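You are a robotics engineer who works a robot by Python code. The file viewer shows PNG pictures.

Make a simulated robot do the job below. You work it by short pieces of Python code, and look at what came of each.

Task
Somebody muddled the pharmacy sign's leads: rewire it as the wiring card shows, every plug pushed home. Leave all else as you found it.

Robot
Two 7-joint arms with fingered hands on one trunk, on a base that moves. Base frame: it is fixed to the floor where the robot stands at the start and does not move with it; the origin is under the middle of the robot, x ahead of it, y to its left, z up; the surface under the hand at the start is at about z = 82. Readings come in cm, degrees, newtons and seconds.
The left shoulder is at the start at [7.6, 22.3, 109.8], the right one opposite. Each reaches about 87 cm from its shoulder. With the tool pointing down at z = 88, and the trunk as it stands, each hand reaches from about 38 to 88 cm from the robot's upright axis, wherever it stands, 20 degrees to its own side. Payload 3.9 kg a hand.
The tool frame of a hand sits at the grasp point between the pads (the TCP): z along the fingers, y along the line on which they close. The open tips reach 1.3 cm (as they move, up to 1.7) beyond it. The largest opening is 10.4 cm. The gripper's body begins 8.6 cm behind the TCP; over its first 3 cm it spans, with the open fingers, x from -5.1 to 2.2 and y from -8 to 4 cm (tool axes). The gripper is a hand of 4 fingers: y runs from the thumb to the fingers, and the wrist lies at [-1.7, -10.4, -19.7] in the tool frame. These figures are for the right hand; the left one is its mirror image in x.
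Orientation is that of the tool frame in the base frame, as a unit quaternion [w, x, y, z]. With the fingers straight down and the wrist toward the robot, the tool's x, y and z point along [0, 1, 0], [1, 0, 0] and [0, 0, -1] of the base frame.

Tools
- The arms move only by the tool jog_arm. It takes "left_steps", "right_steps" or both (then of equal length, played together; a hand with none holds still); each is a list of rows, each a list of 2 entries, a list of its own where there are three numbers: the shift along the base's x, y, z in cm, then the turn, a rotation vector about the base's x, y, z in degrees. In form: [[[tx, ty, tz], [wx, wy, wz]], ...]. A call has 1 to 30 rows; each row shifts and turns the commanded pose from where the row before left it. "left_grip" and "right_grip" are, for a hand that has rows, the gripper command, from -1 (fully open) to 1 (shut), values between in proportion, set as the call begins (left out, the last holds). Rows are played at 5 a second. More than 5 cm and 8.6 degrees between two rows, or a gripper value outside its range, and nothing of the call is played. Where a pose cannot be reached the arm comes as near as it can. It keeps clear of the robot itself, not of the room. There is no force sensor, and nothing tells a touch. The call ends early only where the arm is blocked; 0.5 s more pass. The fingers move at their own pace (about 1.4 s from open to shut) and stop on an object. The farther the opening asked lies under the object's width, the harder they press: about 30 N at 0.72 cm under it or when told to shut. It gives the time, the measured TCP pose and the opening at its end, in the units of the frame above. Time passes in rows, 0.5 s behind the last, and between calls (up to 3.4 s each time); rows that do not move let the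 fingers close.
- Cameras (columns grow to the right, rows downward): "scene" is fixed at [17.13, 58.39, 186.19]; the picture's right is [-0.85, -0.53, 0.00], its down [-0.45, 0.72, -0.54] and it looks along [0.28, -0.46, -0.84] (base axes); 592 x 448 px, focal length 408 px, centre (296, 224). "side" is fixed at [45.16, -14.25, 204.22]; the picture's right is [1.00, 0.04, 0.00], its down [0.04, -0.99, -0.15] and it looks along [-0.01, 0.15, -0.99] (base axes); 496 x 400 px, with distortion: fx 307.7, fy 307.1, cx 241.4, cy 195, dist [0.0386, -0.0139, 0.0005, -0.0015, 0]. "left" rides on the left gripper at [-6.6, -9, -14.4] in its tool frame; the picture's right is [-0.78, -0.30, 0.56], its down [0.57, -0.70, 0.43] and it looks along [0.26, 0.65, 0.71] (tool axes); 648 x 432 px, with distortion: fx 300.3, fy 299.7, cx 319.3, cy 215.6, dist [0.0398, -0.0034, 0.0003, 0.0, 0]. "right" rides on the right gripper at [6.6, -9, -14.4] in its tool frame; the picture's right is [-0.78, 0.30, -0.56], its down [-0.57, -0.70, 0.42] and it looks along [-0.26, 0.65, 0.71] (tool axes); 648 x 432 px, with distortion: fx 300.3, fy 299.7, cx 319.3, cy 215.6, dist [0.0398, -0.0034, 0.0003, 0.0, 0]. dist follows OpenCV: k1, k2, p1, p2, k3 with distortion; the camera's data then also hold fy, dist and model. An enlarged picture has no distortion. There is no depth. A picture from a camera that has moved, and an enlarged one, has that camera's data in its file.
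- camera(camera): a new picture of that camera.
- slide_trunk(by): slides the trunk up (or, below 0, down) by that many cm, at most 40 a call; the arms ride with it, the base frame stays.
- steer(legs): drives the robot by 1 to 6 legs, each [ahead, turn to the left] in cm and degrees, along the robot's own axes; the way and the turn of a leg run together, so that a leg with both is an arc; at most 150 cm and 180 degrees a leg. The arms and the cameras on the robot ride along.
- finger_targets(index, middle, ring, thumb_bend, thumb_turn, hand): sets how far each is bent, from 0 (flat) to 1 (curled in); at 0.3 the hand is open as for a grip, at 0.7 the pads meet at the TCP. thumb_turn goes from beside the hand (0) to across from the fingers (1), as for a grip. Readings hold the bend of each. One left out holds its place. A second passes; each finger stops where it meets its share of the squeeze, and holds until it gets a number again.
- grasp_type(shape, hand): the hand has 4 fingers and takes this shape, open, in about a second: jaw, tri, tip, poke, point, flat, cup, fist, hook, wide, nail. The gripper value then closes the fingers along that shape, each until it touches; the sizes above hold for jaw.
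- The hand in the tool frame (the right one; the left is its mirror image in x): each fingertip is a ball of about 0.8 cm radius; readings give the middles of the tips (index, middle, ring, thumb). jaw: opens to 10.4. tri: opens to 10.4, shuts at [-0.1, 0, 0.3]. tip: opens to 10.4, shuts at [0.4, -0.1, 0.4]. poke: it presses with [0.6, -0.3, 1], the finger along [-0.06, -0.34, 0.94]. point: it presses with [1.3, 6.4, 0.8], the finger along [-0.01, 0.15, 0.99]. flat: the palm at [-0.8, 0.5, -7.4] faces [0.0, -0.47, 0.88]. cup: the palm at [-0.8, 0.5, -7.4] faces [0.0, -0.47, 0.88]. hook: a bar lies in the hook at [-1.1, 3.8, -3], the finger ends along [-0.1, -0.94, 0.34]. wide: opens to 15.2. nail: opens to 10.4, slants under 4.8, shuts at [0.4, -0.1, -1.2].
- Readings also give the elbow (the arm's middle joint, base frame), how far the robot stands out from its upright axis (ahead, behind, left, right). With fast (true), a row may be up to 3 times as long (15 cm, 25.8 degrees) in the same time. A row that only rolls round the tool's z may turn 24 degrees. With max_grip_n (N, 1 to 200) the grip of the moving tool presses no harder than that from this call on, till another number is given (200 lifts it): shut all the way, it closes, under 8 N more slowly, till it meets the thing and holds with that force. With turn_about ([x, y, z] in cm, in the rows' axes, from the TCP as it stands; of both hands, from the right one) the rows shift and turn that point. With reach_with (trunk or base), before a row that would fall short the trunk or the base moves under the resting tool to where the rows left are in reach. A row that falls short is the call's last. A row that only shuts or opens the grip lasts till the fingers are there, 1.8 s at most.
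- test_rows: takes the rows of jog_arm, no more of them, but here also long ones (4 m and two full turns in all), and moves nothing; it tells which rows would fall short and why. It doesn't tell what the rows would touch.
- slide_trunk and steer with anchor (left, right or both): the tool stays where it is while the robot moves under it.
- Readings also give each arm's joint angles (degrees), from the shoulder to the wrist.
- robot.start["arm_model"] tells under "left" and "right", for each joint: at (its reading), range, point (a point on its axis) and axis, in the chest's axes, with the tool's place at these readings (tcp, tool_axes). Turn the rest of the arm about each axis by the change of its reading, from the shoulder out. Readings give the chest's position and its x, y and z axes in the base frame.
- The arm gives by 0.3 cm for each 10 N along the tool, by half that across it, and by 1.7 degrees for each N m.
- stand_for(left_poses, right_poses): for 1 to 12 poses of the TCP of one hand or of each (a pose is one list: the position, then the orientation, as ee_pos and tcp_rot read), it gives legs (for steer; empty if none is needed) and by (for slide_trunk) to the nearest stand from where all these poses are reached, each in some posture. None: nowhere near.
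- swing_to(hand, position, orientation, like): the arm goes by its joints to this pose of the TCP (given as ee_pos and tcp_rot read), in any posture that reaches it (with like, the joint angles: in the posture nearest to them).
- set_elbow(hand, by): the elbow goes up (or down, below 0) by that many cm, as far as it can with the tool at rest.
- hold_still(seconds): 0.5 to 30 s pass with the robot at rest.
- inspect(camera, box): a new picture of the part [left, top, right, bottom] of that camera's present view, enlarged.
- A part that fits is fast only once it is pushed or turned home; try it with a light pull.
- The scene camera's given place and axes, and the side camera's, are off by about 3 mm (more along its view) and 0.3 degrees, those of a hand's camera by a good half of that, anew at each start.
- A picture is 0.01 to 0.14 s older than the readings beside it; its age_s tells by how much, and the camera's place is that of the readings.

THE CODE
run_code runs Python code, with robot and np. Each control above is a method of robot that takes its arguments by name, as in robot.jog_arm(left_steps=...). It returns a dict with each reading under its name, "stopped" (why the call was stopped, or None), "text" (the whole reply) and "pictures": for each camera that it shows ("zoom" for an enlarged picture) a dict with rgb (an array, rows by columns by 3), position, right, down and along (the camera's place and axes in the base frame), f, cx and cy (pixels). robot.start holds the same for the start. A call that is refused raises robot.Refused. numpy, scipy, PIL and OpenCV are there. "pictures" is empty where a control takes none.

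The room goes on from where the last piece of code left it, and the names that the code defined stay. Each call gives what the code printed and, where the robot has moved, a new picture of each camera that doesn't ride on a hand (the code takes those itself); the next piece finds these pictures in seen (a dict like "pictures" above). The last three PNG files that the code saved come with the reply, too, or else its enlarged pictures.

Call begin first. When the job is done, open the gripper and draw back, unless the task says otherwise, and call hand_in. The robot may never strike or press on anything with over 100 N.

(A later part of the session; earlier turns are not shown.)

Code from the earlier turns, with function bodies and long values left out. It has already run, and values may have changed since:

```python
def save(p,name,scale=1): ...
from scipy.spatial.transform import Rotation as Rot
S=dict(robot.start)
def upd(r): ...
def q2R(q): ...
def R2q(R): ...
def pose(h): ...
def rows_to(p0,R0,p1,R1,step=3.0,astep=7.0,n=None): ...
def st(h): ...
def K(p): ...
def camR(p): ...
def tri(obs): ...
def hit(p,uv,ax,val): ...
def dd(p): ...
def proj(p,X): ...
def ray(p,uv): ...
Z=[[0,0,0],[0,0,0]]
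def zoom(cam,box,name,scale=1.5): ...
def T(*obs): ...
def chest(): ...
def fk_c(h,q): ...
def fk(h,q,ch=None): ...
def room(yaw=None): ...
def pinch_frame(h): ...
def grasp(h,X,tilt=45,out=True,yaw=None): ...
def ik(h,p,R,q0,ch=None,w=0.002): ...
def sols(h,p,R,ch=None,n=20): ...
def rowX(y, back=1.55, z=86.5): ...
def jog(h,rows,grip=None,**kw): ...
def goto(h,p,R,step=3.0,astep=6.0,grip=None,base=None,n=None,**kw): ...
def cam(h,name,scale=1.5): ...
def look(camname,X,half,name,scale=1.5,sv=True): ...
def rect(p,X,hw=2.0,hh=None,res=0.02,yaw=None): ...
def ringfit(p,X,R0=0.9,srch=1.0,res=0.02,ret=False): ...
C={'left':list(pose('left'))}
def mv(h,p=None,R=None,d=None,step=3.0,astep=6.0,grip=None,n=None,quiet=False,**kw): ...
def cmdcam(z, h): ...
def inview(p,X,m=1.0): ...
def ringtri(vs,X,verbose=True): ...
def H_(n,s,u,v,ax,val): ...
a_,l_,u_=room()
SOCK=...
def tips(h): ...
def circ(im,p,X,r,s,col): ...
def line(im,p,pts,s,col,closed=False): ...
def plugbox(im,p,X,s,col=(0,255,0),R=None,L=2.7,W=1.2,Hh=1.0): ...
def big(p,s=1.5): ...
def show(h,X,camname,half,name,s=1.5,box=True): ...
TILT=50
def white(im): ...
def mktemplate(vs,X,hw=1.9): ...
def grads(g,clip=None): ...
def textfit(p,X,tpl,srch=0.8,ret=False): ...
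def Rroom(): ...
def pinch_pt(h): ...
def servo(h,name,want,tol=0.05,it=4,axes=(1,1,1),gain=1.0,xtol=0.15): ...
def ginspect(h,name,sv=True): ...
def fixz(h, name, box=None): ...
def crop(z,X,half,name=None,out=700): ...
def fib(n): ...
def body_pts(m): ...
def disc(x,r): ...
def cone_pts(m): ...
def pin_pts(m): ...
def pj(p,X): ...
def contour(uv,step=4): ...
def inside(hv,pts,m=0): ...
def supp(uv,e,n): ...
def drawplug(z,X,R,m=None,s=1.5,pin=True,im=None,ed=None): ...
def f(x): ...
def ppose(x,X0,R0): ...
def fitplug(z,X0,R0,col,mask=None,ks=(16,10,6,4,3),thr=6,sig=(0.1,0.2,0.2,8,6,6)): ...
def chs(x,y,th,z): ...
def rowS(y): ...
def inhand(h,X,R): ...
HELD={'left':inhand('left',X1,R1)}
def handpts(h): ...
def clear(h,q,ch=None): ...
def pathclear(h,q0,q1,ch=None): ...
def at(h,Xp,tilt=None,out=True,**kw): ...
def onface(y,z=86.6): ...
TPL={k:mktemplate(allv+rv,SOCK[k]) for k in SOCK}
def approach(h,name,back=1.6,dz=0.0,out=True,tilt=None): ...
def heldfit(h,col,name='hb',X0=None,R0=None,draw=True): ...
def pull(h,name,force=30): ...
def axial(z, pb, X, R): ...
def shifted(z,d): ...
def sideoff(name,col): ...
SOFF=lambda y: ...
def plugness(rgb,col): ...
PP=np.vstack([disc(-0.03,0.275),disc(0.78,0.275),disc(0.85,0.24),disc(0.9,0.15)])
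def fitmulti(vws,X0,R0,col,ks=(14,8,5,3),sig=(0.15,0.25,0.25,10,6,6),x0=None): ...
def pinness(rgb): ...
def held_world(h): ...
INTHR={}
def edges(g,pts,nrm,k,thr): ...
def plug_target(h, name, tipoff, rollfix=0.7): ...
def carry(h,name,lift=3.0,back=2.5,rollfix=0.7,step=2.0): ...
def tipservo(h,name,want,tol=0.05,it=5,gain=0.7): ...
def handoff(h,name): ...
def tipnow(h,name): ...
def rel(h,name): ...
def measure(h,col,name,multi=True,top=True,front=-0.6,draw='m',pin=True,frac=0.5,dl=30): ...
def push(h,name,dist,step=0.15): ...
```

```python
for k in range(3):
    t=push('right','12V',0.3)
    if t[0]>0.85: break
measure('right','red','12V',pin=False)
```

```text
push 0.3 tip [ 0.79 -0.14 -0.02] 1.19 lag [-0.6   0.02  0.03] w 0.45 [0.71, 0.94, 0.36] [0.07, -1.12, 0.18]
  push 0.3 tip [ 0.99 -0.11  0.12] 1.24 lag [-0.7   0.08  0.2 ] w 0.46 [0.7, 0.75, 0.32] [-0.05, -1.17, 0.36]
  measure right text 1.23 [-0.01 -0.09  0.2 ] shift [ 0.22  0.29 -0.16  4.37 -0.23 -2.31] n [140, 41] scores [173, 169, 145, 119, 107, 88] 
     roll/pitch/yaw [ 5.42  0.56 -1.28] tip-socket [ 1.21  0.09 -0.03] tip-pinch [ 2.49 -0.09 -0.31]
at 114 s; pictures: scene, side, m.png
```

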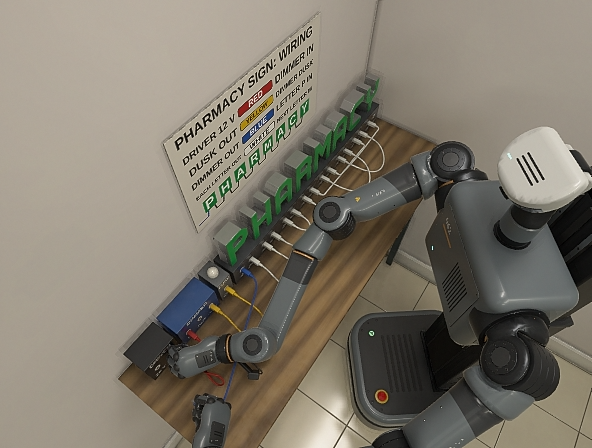

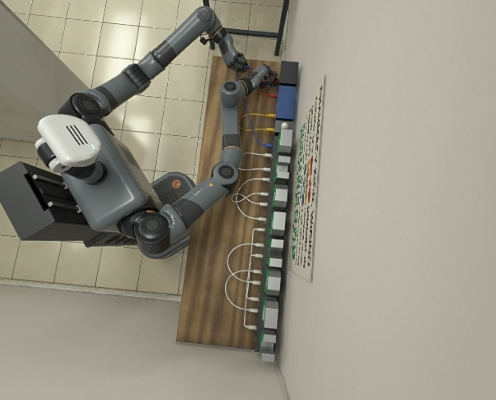

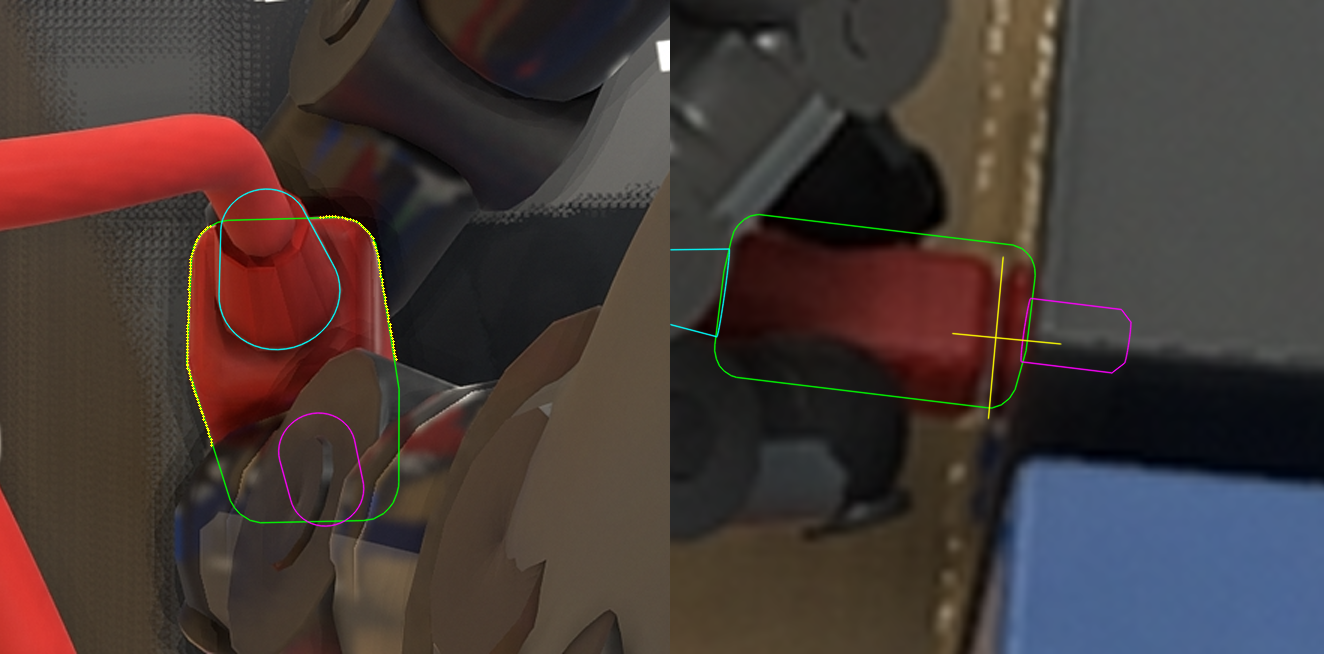

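```python
def release(h,name,back=0.55):
    mv(h,d=-a_*back,step=0.3,quiet=True)
    print('  unloaded lag',Rroom().T@(pose(h)[0]-C[h][0]))
    r=upd(robot.jog_arm(**{h+'_steps':[Z],h+'_grip':0.55}));r=upd(robot.jog_arm(**{h+'_steps':[Z,Z]}))
    print('  open',S[h+'_width'],rel(h,name)[:2]);HELD[h]=None
    mv(h,d=u_*3-a_*0.5,step=0.8)
def seat(h,name,col,nm='s'):
    # how far the plug's body stands off the face, by the hand camera
    X=SOCK[name];z=look(h,X-a_*1.5,2.6,nm,sv=False);c,rad,n=ringfit(z,X,0.8,0.6)
    g=plugness(z['rgb'],col);INTHR.clear()
    rs=[fitmulti([(z,g,lambda z,pb,X,R:np.ones(len(pb),bool),5,1.0)],c,Rroom(),col,sig=(0.5,0.01,0.01,15,3,3),x0=[dx,0,0,ro,0,0]) for dx in(0,-0.25) for ro in(-12,0,12)]
    X1,R1,x,es,score=max(rs,key=lambda r:r[4]);print('  seat',name,'ring',round(rad,3),n,'offset',x,len(es[0]))
    im=drawplug(z,X1,R1,s=1,pin=False,ed=es[0]);return x,im,z
push('right','12V',0.25)
release('right','12V',0.75)
at('right',SOCK['12V']-a_*3+u_*5-l_*3,step=1.5)
x,im1,z=seat('right','12V','red');x,im2,z=seat('right','dIN','red')
save(np.hstack([im1,im2]),'a.png')
z=look('side',SOCK['12V']-a_*3-l_*3,1,'b',1.8)
```

```text
push 0.25 tip [ 1.23  0.1  -0.02] 1.19 lag [-0.93  0.09  0.22] w 0.46 [0.7, 0.75, 0.32] [-0.05, -1.17, 0.36]
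  unloaded lag [-0.23  0.04  0.18]
  open 2.37 (array([-1.34,  0.1 , -0.07]), 1.12)
 mv right at [55.92 50.7  89.99] err [ 0.05 -0.13 -0.05] ang [-0.04  0.03 -0.17] elb [39.85, 6.16, 103.44] j [ 71.   9. -82.  57.  -7. -61.  54.] w 2.37
 mv right at [54.46 47.62 91.97] err [ 0.16 -0.19 -0.2 ] ang [ 0.02 -0.06 -0.06] elb [42.19, 3.52, 105.16] j [ 72.  17. -79.  73.   5. -66.  40.] w 2.37
   clear [ 8.45 42.45  2.95]
  seat 12V ring 0.793 49 offset [ 0.05  0.01  0.   15.5   1.31  1.47] 158
  seat dIN ring 0.797 55 offset [0.06 0.02 0.01 3.8  1.76 0.8 ] 200
at 120 s; pictures: scene, side, a.png, b.png
```

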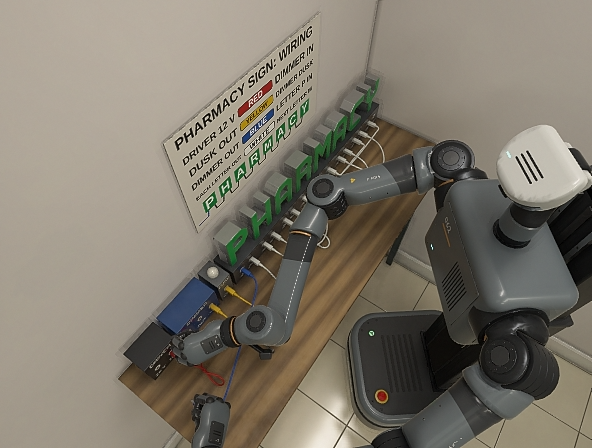

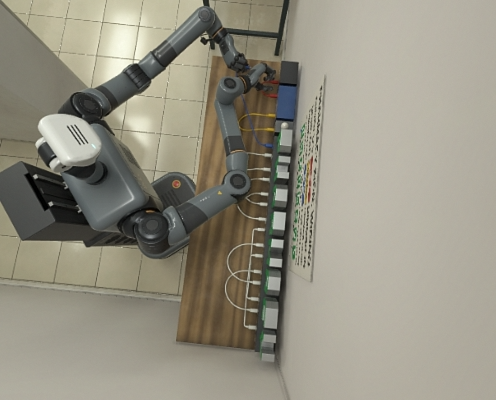

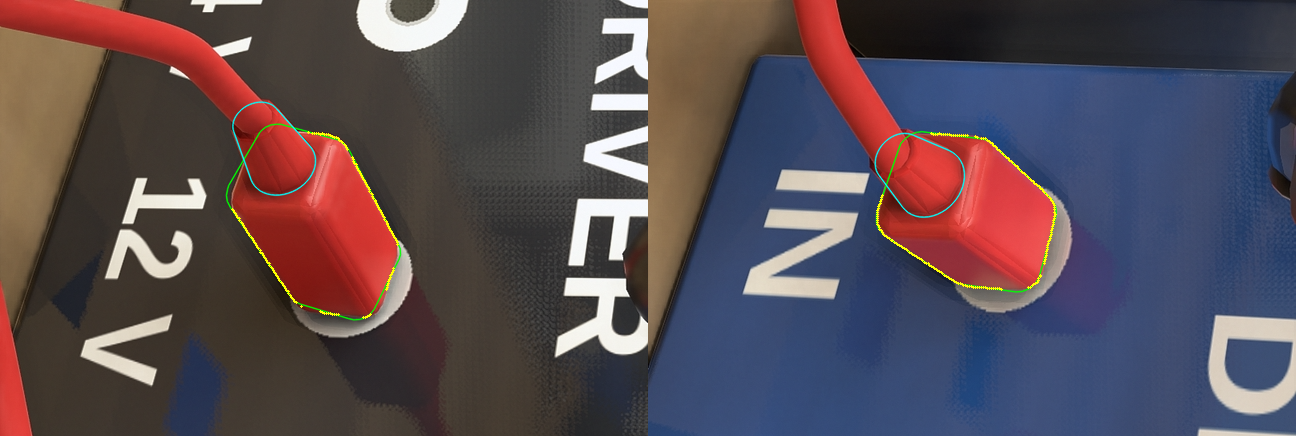

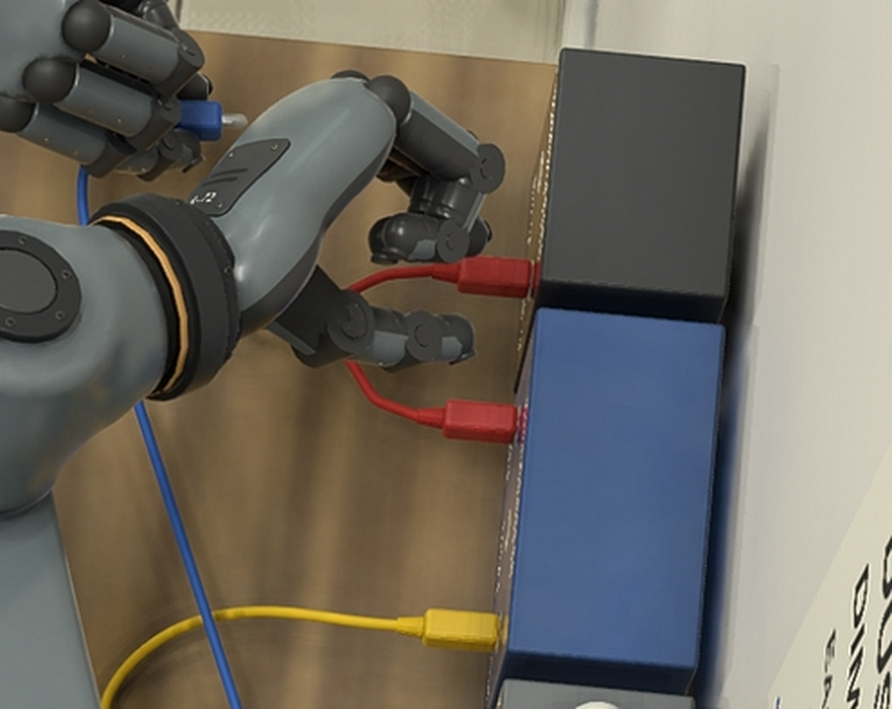

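```python
at('right',[49,40,98],step=2.5);at('right',[44,27,102],step=2.5)
at('left',[48,53,92],step=2)
measure('left','blue','12V',pin=False)
```

```text
mv right at [49.13 40.02 98.35] err [ 0.12  0.03 -0.16] ang [-0.03 -0.04 -0.22] elb [45.81, -2.39, 106.22] j [ 70.  29. -74. 103.   6. -84.  37.] w 2.37
   clear [ 8.93 39.77  4.92]
 mv right at [ 44.1   26.91 102.38] err [ 0.09 -0.08 -0.13] ang [-0.03 -0.04 -0.22] elb [47.72, -10.39, 106.62] j [  63.   45.  -70.  136.    7. -100.   36.] w 2.37
   clear [ 6.26 35.61  2.8 ]
 mv left at [48.01 53.08 92.42] err [-0.    0.07 -0.09] ang [0.18 0.23 0.05] elb [5.07, 44.02, 96.88] j [  42.   29.   -1.   74.   91.  -85. -113.] w 0.73
   clear [15.12 78.83  8.88]
  measure left text 2.72 [0.01 0.09 0.09] shift [-0.31 -0.09  0.11  8.83  0.2  -2.39] n [73, 71] scores [138, 114, 111, 106, 94, 85] 
     roll/pitch/yaw [ 9.34  0.45 -0.2 ] tip-socket [-7.35  2.04  5.41] tip-pinch [2.24 0.08 0.06]
at 125 s; pictures: scene, side, m.png
```

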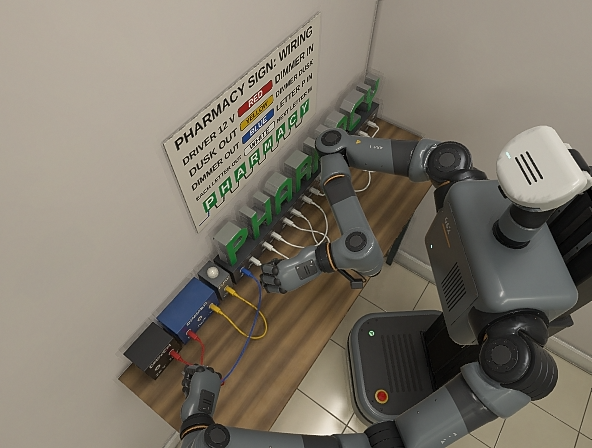

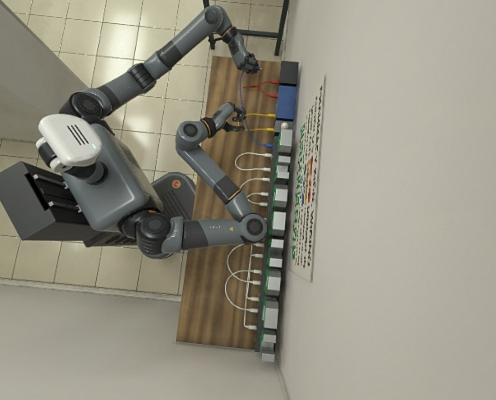

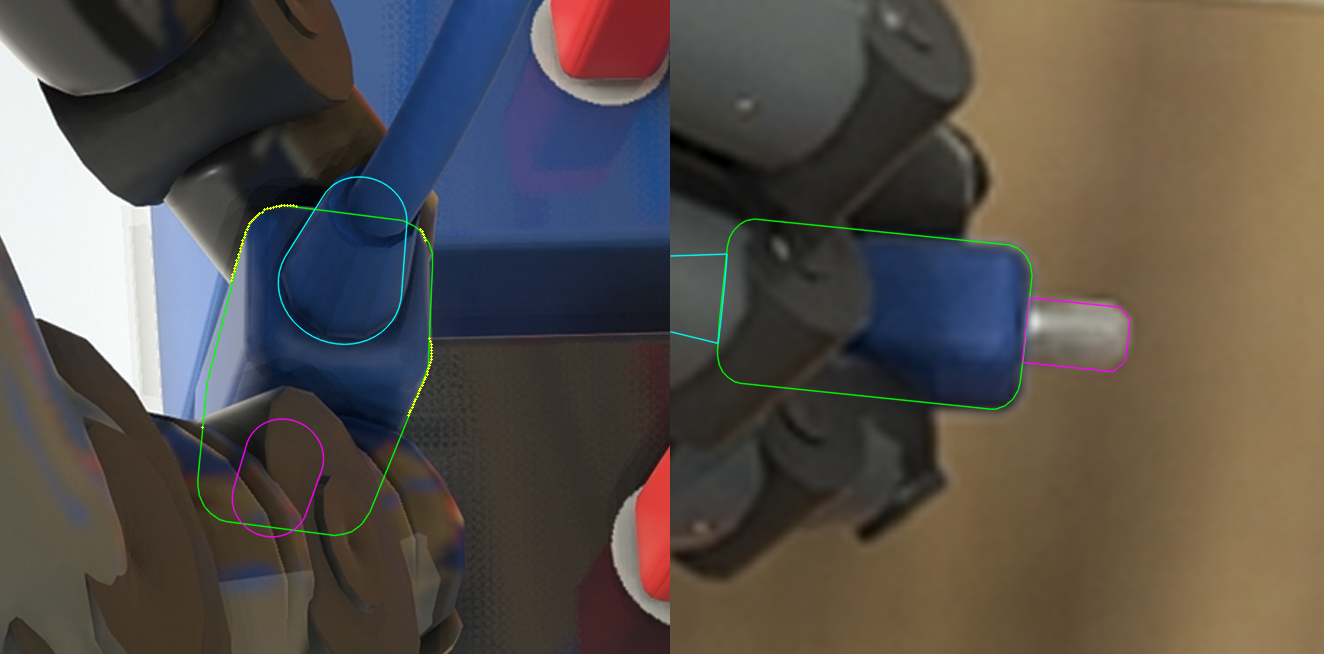

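```python
p,R=plug_target('left','dOUT',[-2.5,0,3.5],0.5);mv('left',p,R,step=2)
p,R=plug_target('left','dOUT',[-1.0,0,0],0.0);mv('left',p,R,step=1)
H0=HELD['left'];print(tipnow('left','dOUT'))
measure('left','blue','dOUT',pin=False,multi=False)
```

```text
mv left at [52.14 40.56 90.48] err [ 0.01 -0.16 -0.09] ang [ 0.25 -0.07 -0.2 ] elb [5.73, 39.42, 92.58] j [  35.   19.   -8.   88.   84.  -75. -102.] w 0.73
 mv left at [53.59 40.69 86.94] err [-0.04  0.06 -0.13] ang [ 0.03  0.04 -0.32] elb [6.7, 38.89, 92.45] j [  36.   17.   -9.   80.   84.  -73. -108.] w 0.73
(array([-1.04,  0.18, -0.04]), 2.14)
  measure left text 2.12 [0.01 0.13 0.09] shift [-0.01 -0.13  0.04  4.72 -1.22 -2.95] n [115, 66] scores [173] 
     roll/pitch/yaw [ 9.71 -1.03 -3.31] tip-socket [-1.06 -0.08  0.04] tip-pinch [ 2.22 -0.17  0.15]
at 128 s; pictures: scene, side, m.png
```

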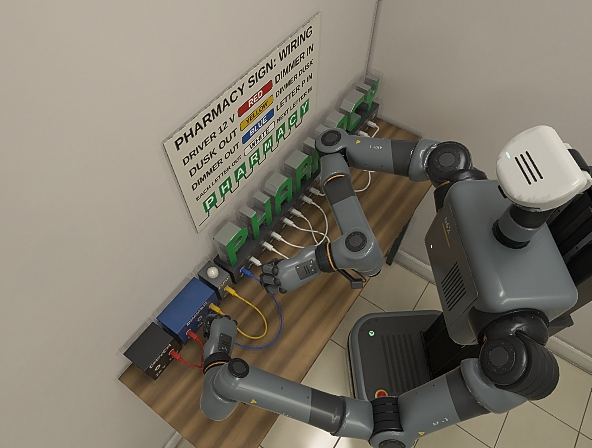

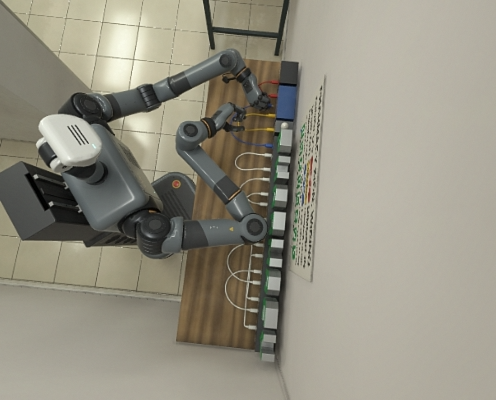

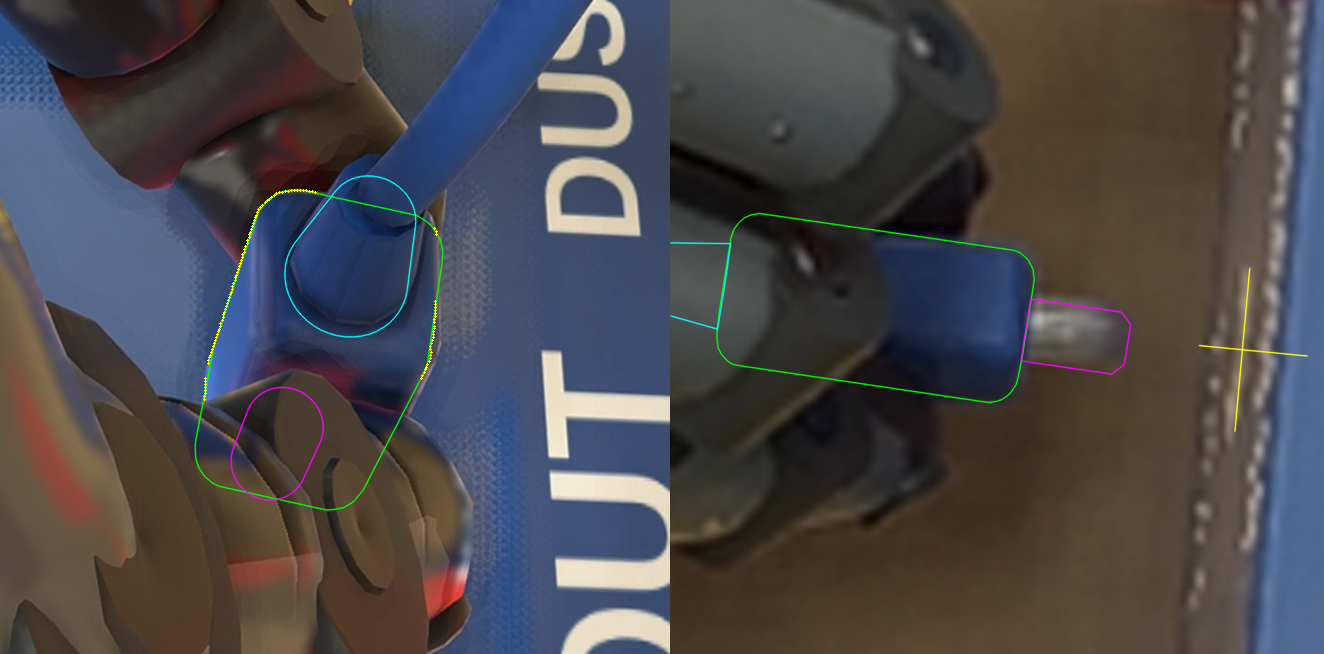

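```python
HELD['left']=((HELD['left'][0]+H0[0])/2,Rot.from_matrix([HELD['left'][1],H0[1]]).mean().as_matrix())
tipservo('left','dOUT',[-0.3,0,0],tol=0.08,it=2)
push('left','dOUT',0.7)
measure('left','blue','dOUT',pin=False,multi=False)
```

```text
tip [-1.05  0.05 -0.  ] 2.07
  tip [-0.43  0.02 -0.22] 2.13
  tip [-0.28 -0.22 -0.03] 2.36
  push 0.7 tip [ 0.22 -0.09  0.08] 2.04 lag [-0.22 -0.01 -0.2 ] w 0.63 [-0.68, 0.61, 0.4] [0.01, -1.52, 0.23]
  measure left text 2.09 [0.01 0.12 0.08] shift [-0.03 -0.01  0.03  2.03  3.79 -1.43] n [101, 62] scores [155] 
     roll/pitch/yaw [ 9.13  3.35 -3.08] tip-socket [ 0.18 -0.16 -0.06] tip-pinch [ 2.19 -0.11 -0.03]
at 131 s; pictures: scene, side, m.png
```

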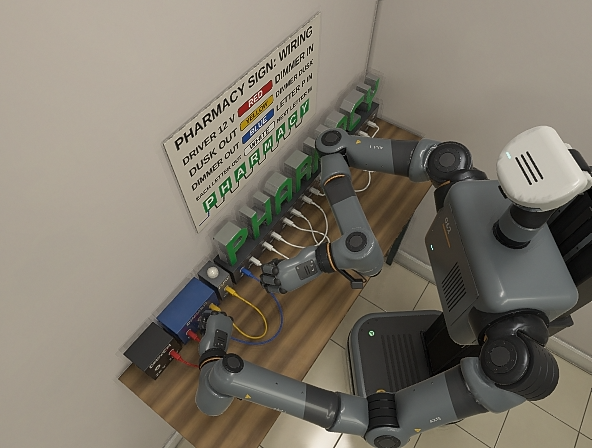

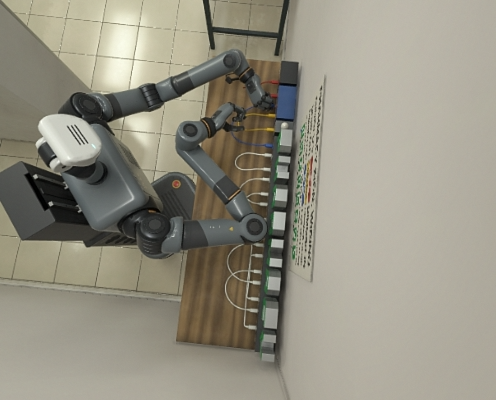

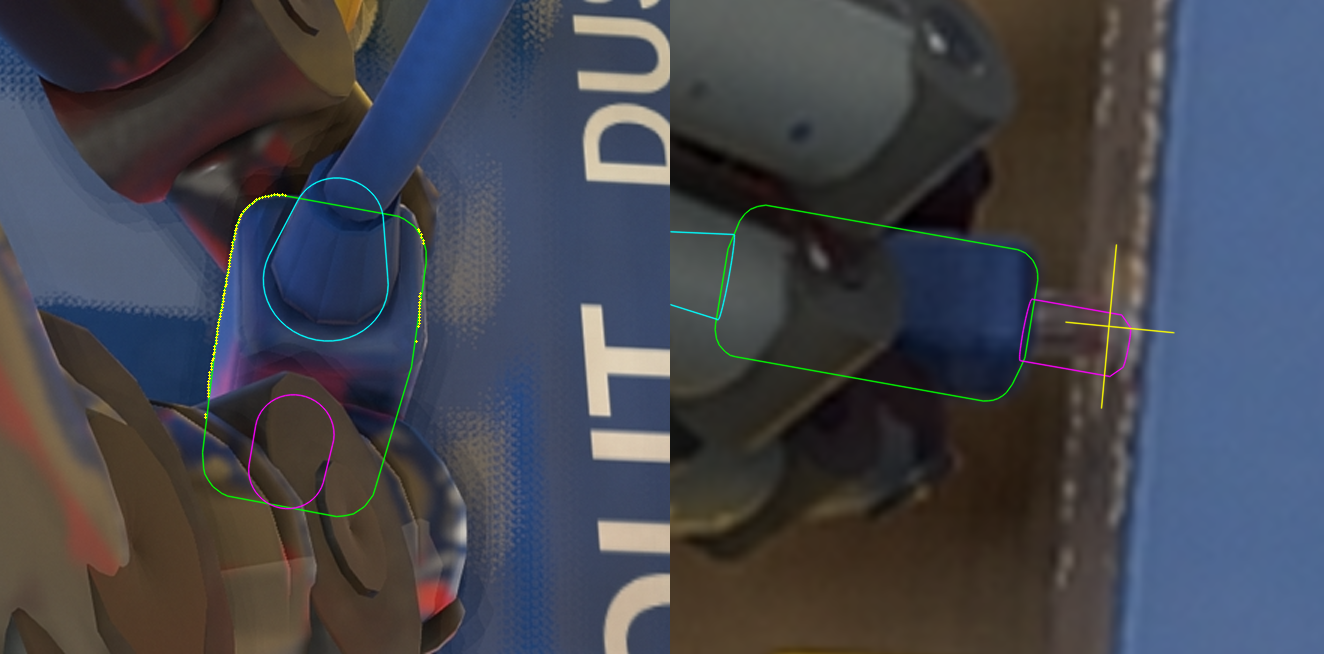

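```python
mv('left',d=-u_*0.1,quiet=True)
for k in range(5):
    t=push('left','dOUT',0.35)
    if t[0]>0.9: break
z=look('side',SOCK['dOUT']-a_*1,1,'t',sv=False);q=crop(shifted(z,SOFF(40)),SOCK['dOUT']-a_*1,3.5);save(q,'a.png')
z=look('left',pinch_pt('left'),3,'b')
```

```text
push 0.35 tip [ 0.18 -0.11 -0.31] 2.05 lag [-0.57  0.16 -0.29] w 0.54 [-0.68, 0.53, 0.32] [0.28, -1.41, 0.19]
  push 0.35 tip [ 0.66 -0.16 -0.21] 1.95 lag [-0.44  0.07 -0.26] w 0.54 [-0.68, 0.53, 0.32] [0.16, -1.33, 0.22]
  push 0.35 tip [ 0.87 -0.12 -0.18] 1.85 lag [-0.58  0.02 -0.26] w 0.49 [-0.69, 0.64, 0.4] [0.02, -1.35, 0.24]
  push 0.35 tip [ 1.06 -0.13 -0.11] 2.03 lag [-0.73  0.08 -0.22] w 0.49 [-0.69, 0.64, 0.4] [0.02, -1.35, 0.24]
at 135 s; pictures: scene, side, a.png, b.png
```

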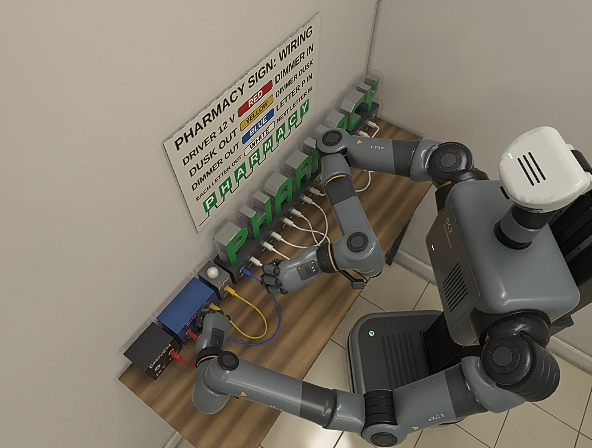

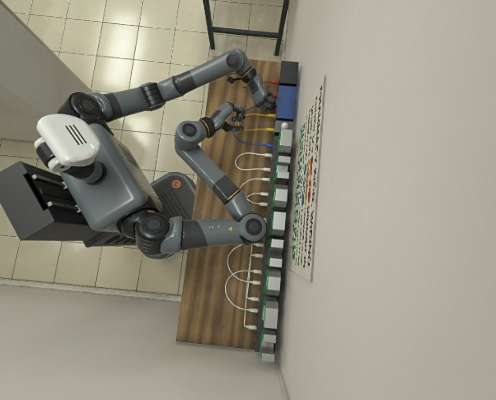

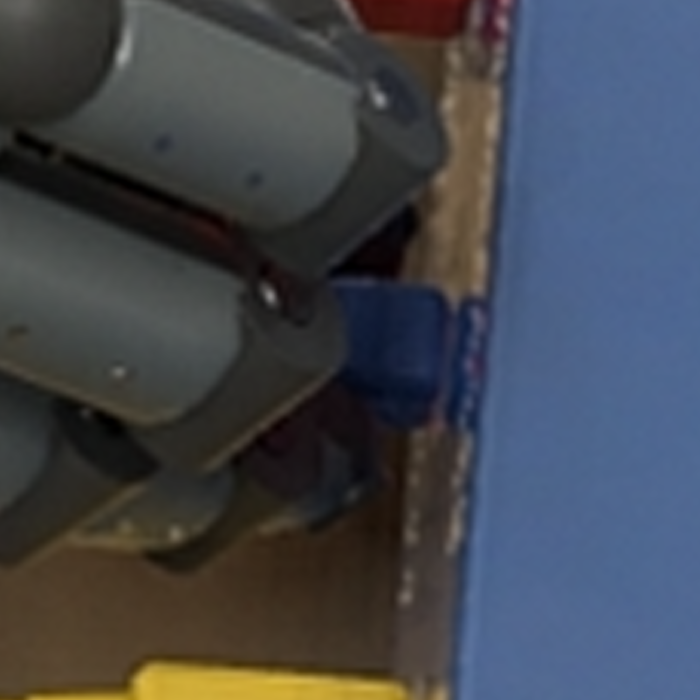

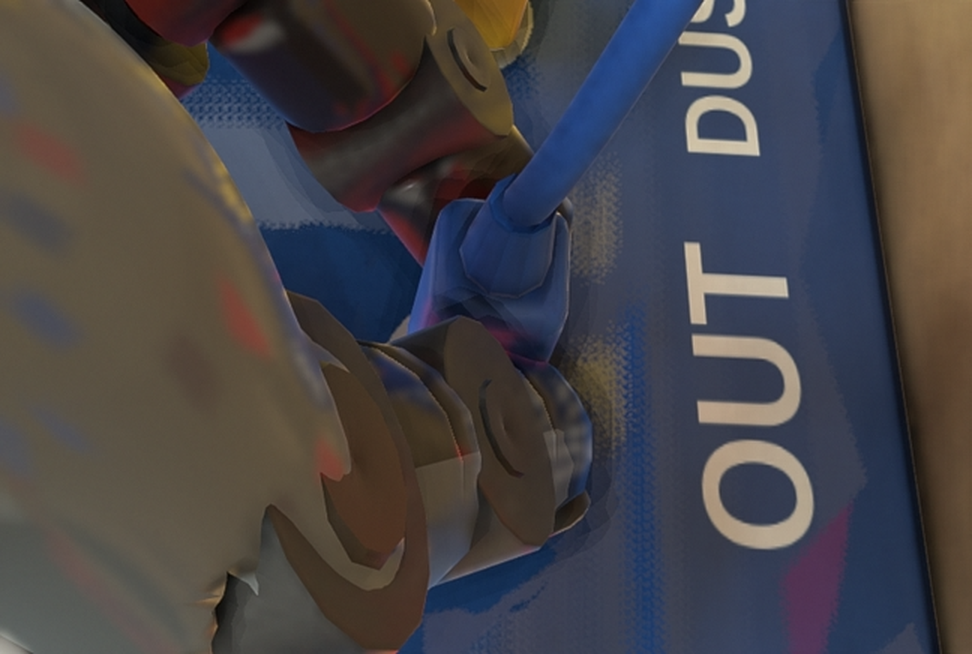

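```python
push('left','dOUT',0.2)
release('left','dOUT',0.8)
at('left',SOCK['dOUT']-a_*3+u_*5+l_*5,step=1.5)
z=look('left',SOCK['dOUT']-a_*1.5,3.5,'a')
at('left',SOCK['dOUT']-a_*9+u_*9+l_*3,step=2.5)
z=look('side',SOCK['dOUT']-a_*5,1,'b',1.8)
cam('left','c')
```

```text
push 0.2 tip [ 1.07 -0.23 -0.2 ] 1.96 lag [-0.93 -0.02 -0.26] w 0.45 [-0.71, 0.42, 0.27] [0.32, -1.39, 0.16]
  unloaded lag [-0.3  -0.02 -0.26]
  open 2.63 (array([-1.14, -0.2 , -0.12]), 1.72)
 mv left at [55.42 40.24 89.94] err [ 0.05 -0.22 -0.19] ang [ 0.14  0.09 -0.02] elb [8.34, 39.29, 94.01] j [  41.   17.  -10.   79.   83.  -73. -105.] w 2.52
 mv left at [54.28 45.62 91.91] err [ 0.11 -0.04 -0.23] ang [-0.09  0.16 -0.45] elb [8.82, 41.86, 96.48] j [  45.   21.   -7.   74.   85.  -78. -108.] w 2.52
   clear [ 8.43 77.71  2.93]
 mv left at [48.15 44.   95.84] err [ 0.09 -0.02 -0.3 ] ang [ 0.07  0.24 -0.26] elb [3.49, 42.2, 93.58] j [ 35.  26.  -4.  96.  86. -81. -97.] w 2.52
   clear [14.52 77.73  9.24]
at 143 s; pictures: scene, side, a.png, b.png, c.png
```

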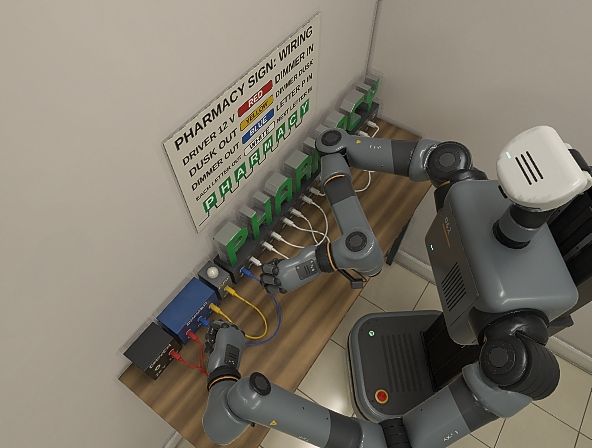

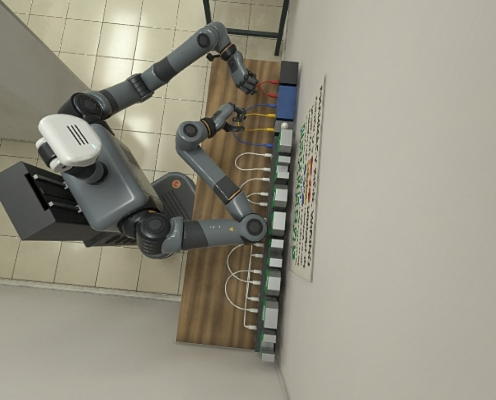

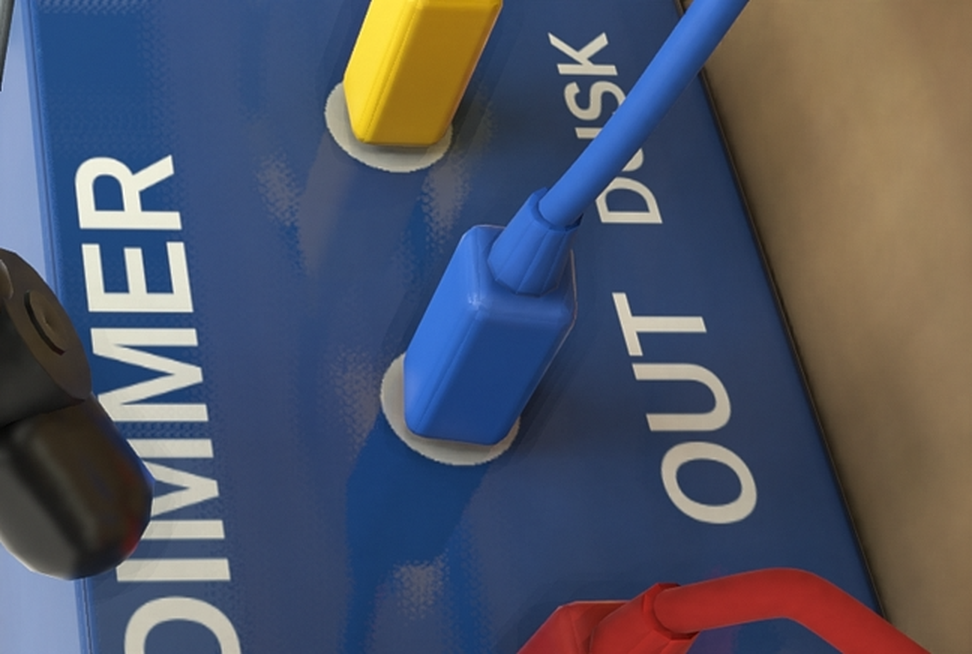

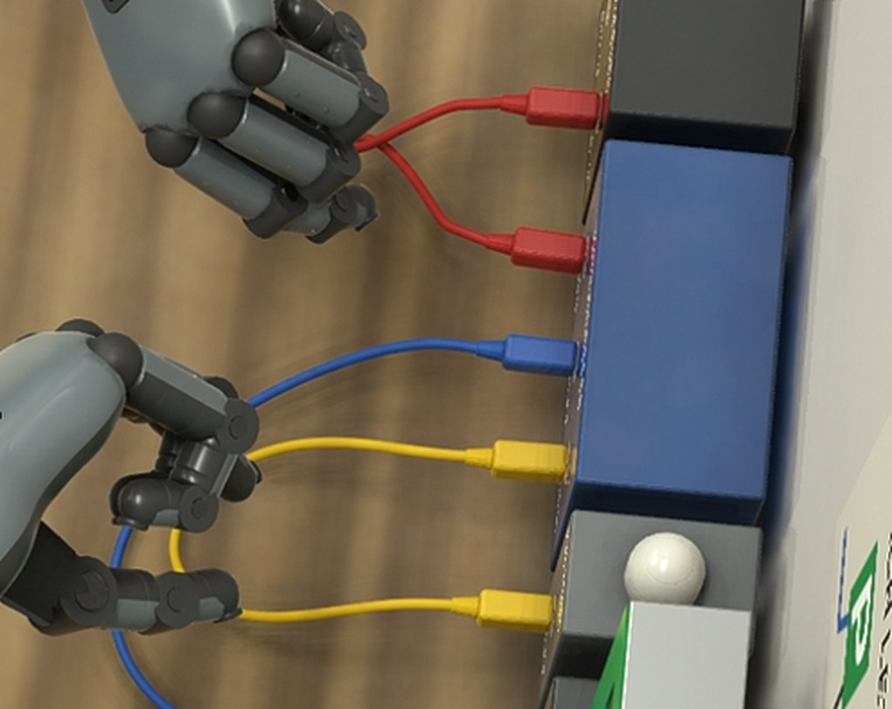

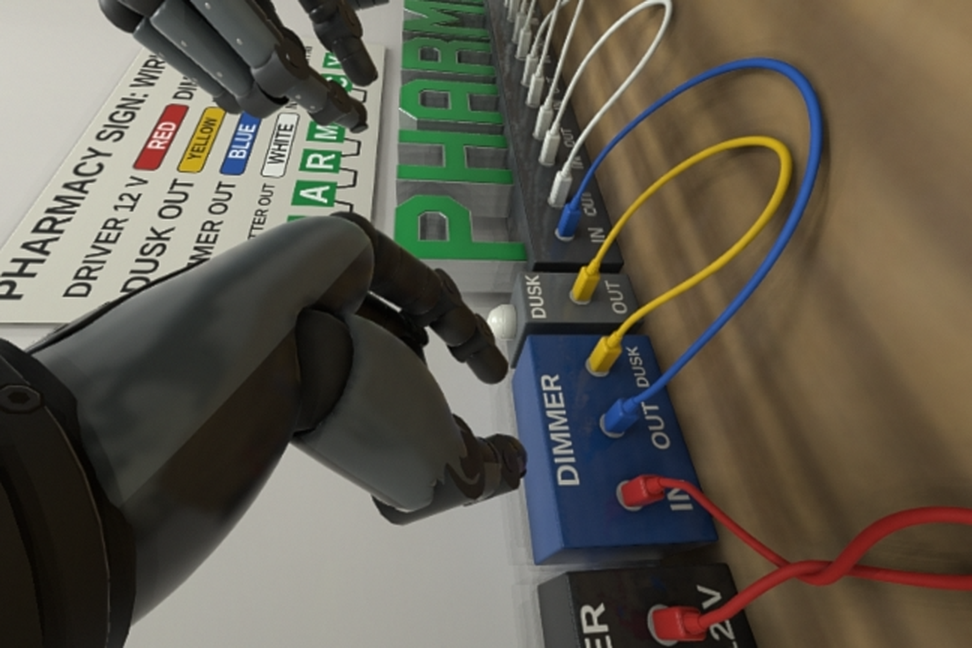

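```python
r=upd(robot.slide_trunk(by=6))
for th in [10,20,30,35]:
    print(th,clear('right',S['right_joint angles'],chs(0,0,35-th,S['chest position'][2])))
r=upd(robot.steer(legs=[[0,-18]],anchor='left'));print(S['robot x, y, heading'],clear('right',S['right_joint angles']),clear('left',S['left_joint angles']))
r=upd(robot.steer(legs=[[0,-S['robot x, y, heading'][2]]],anchor='left'));print(S['robot x, y, heading'],clear('right',S['right_joint angles']),clear('left',S['left_joint angles']))
r=upd(robot.steer(legs=[[-10,0]]));print(S['robot x, y, heading'],S['stands out'])
C['left']=list(pose('left'));C['right']=list(pose('right'));st('left');st('right')
```

```text
10 [ 8.22 28.7   8.33]
20 [ 9.34 20.89  8.25]
30 [ 7.41 13.79  7.45]
35 [ 6.97 10.58  7.35]
[-0.16, -0.2, 16.7] [ 9.76 22.61  8.51] [14.57 78.56  9.78]
[-0.2, 0.22, 0.1] [ 6.79 10.88  7.34] [14.33 77.3   9.53]
[-9.47, -0.28, -0.1] [54.1, 23.5, 61.2, 41.6]
left [38.37, 43.92, 101.84] [0.075, 0.903, 0.089, 0.414] w 2.52 j [-5.8, 36.2, 42.8, 117.8, 96.2, -86.1, -94.0] elb [-3.72, 40.91, 96.47] t 153.3
right [41.54, -2.95, 108.3] [0.415, 0.411, 0.808, -0.081] w 2.37 j [63.0, 44.1, -68.7, 135.1, 6.8, -100.8, 35.6] elb [23.45, -35.45, 111.78] t 153.3
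at 153 s; pictures: scene, side
```

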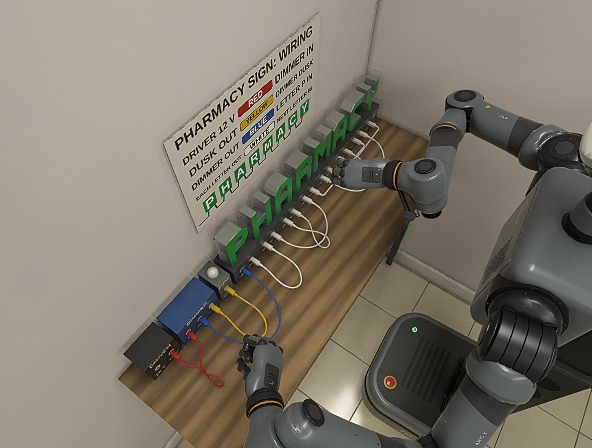

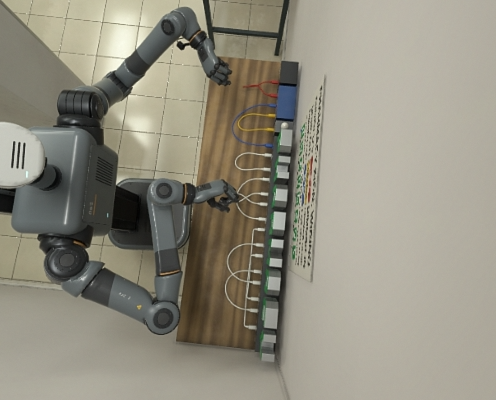

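```python
def safe(h,p,R,piece=6.0,apiece=14,step=2.5,lim=(3,3.0,1.0),verbose=True):
    p0,R0=C[h];w=Rot.from_matrix(R@R0.T).as_rotvec();d=np.array(p)-p0
    n=max(1,int(np.ceil(np.linalg.norm(d)/piece)),int(np.ceil(np.degrees(np.linalg.norm(w))/apiece)))
    for i in range(1,n+1):
        pi=p0+d*i/n;Ri=Rot.from_rotvec(w*i/n).as_matrix()@R0
        q,e=ik(h,pi,Ri,S[h+'_joint angles'],w=0.01);cl=clear(h,q)
        if e>0.5 or (cl<np.array(lim)).any():
            print('  HALT before piece',i,'of',n,'e',round(e,2),'clear',cl,q.round());raise RuntimeError('unsafe')
        r=mv(h,pi,Ri,step=step,quiet=True)
        if r.get('stopped') or np.linalg.norm(pose(h)[0]-pi)>0.9: print(r['text'][-300:]);raise RuntimeError('stopped')
    if verbose: print(' safe',h,pose(h)[0],'elb',S[h+'_elbow'],'j',np.round(S[h+'_joint angles']),'clear',clear(h,S[h+'_joint angles']))
def sat(h,Xp,tilt=None,yaw=None,**kw):
    p,R=grasp(h,Xp,tilt or TILT,True,yaw);safe(h,p,R,**kw)
r=upd(robot.set_elbow(hand='right',by=-10));st('right')
rv2=[]
for Xp in [[46,-3,98],[49,-8,94],[50,-2,93],[48,4,95]]:
    sat('right',Xp);rv2.append(look('right',onface(Xp[1]+5,85.5),8,'tmp',sv=False))
save(np.vstack([rect(v,onface(2,86),16,4.5,res=0.03) for v in rv2]),'a.png')
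```

```text
right [41.45, -2.98, 108.26] [0.414, 0.41, 0.809, -0.08] w 2.37 j [45.8, 29.6, -56.3, 131.5, -7.9, -102.3, 16.2] elb [20.3, -31.46, 102.23] t 154.3
  HALT before piece 3 of 3 e 0.01 clear [13.87  2.64  9.02] [ 31.  53. -53. 129.   8. -44.   1.]
Traceback (most recent call last):
  File "code59", line 18, in <module>
    sat('right',Xp);rv2.append(look('right',onface(Xp[1]+5,85.5),8,'tmp',sv=False))
    ~~~^^^^^^^^^^^^
  File "code59", line 14, in sat
    p,R=grasp(h,Xp,tilt or TILT,True,yaw);safe(h,p,R,**kw)
                                          ~~~~^^^^^^^^^^^^
  File "code59", line 9, in safe
    print('  HALT before piece',i,'of',n,'e',round(e,2),'clear',cl,q.round());raise RuntimeError('unsafe')
                                                                              ^^^^^^^^^^^^^^^^^^^^^^^^^^^^
RuntimeError: unsafe
at 156 s; pictures: scene, side
```

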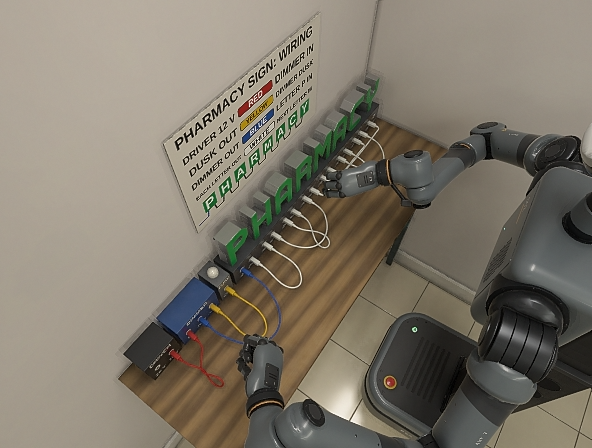

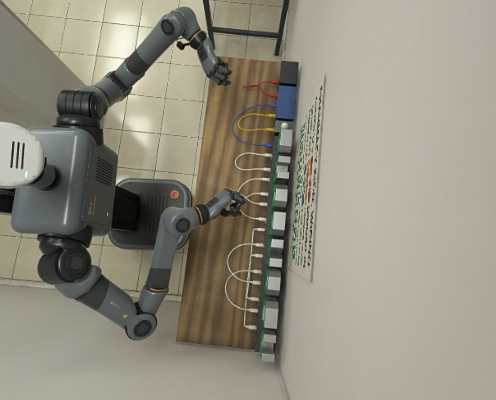

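```python
st('right')
r=upd(robot.set_elbow(hand='right',by=-9));st('right');print(clear('right',S['right_joint angles']))
rv2=[]
for Xp in [[46,-3,98],[49,-8,94],[50,-2,93],[48,4,95]]:
    sat('right',Xp);rv2.append(look('right',onface(Xp[1]+5,85.5),8,'tmp',sv=False))
save(np.vstack([rect(v,onface(2,86),16,4.5,res=0.03) for v in rv2]),'a.png')
```

```text
right [44.48, -2.96, 101.8] [0.423, 0.236, 0.875, 0.008] w 2.37 j [33.2, 46.0, -53.0, 132.9, 0.0, -63.8, 7.9] elb [14.04, -39.91, 102.23] t 156.0
right [44.44, -2.96, 101.81] [0.423, 0.236, 0.875, 0.008] w 2.37 j [17.5, 22.7, -39.9, 131.3, -3.6, -68.0, -18.6] elb [8.43, -30.71, 92.94] t 157.1
[14.89 13.92  9.82]
 safe right [46.02 -3.02 98.38] elb [7.72, -35.21, 94.23] j [ 16.  31. -36. 129.  13. -54. -28.] clear [13.9   9.86  9.1 ]
 safe right [48.99 -8.11 94.48] elb [6.37, -38.09, 95.7] j [ 13.  37. -32. 124.  21. -43. -33.] clear [10.65  6.69  5.17]
 safe right [50.03 -2.04 93.45] elb [8.76, -33.47, 94.14] j [ 18.  28. -38. 117.  12. -45. -30.] clear [ 9.9  11.58  4.4 ]
 safe right [48.03  4.12 95.62] elb [9.72, -28.94, 93.01] j [ 20.  18. -43. 116.   3. -52. -26.] clear [12.18 16.1   6.89]
at 163 s; pictures: scene, side, a.png
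```

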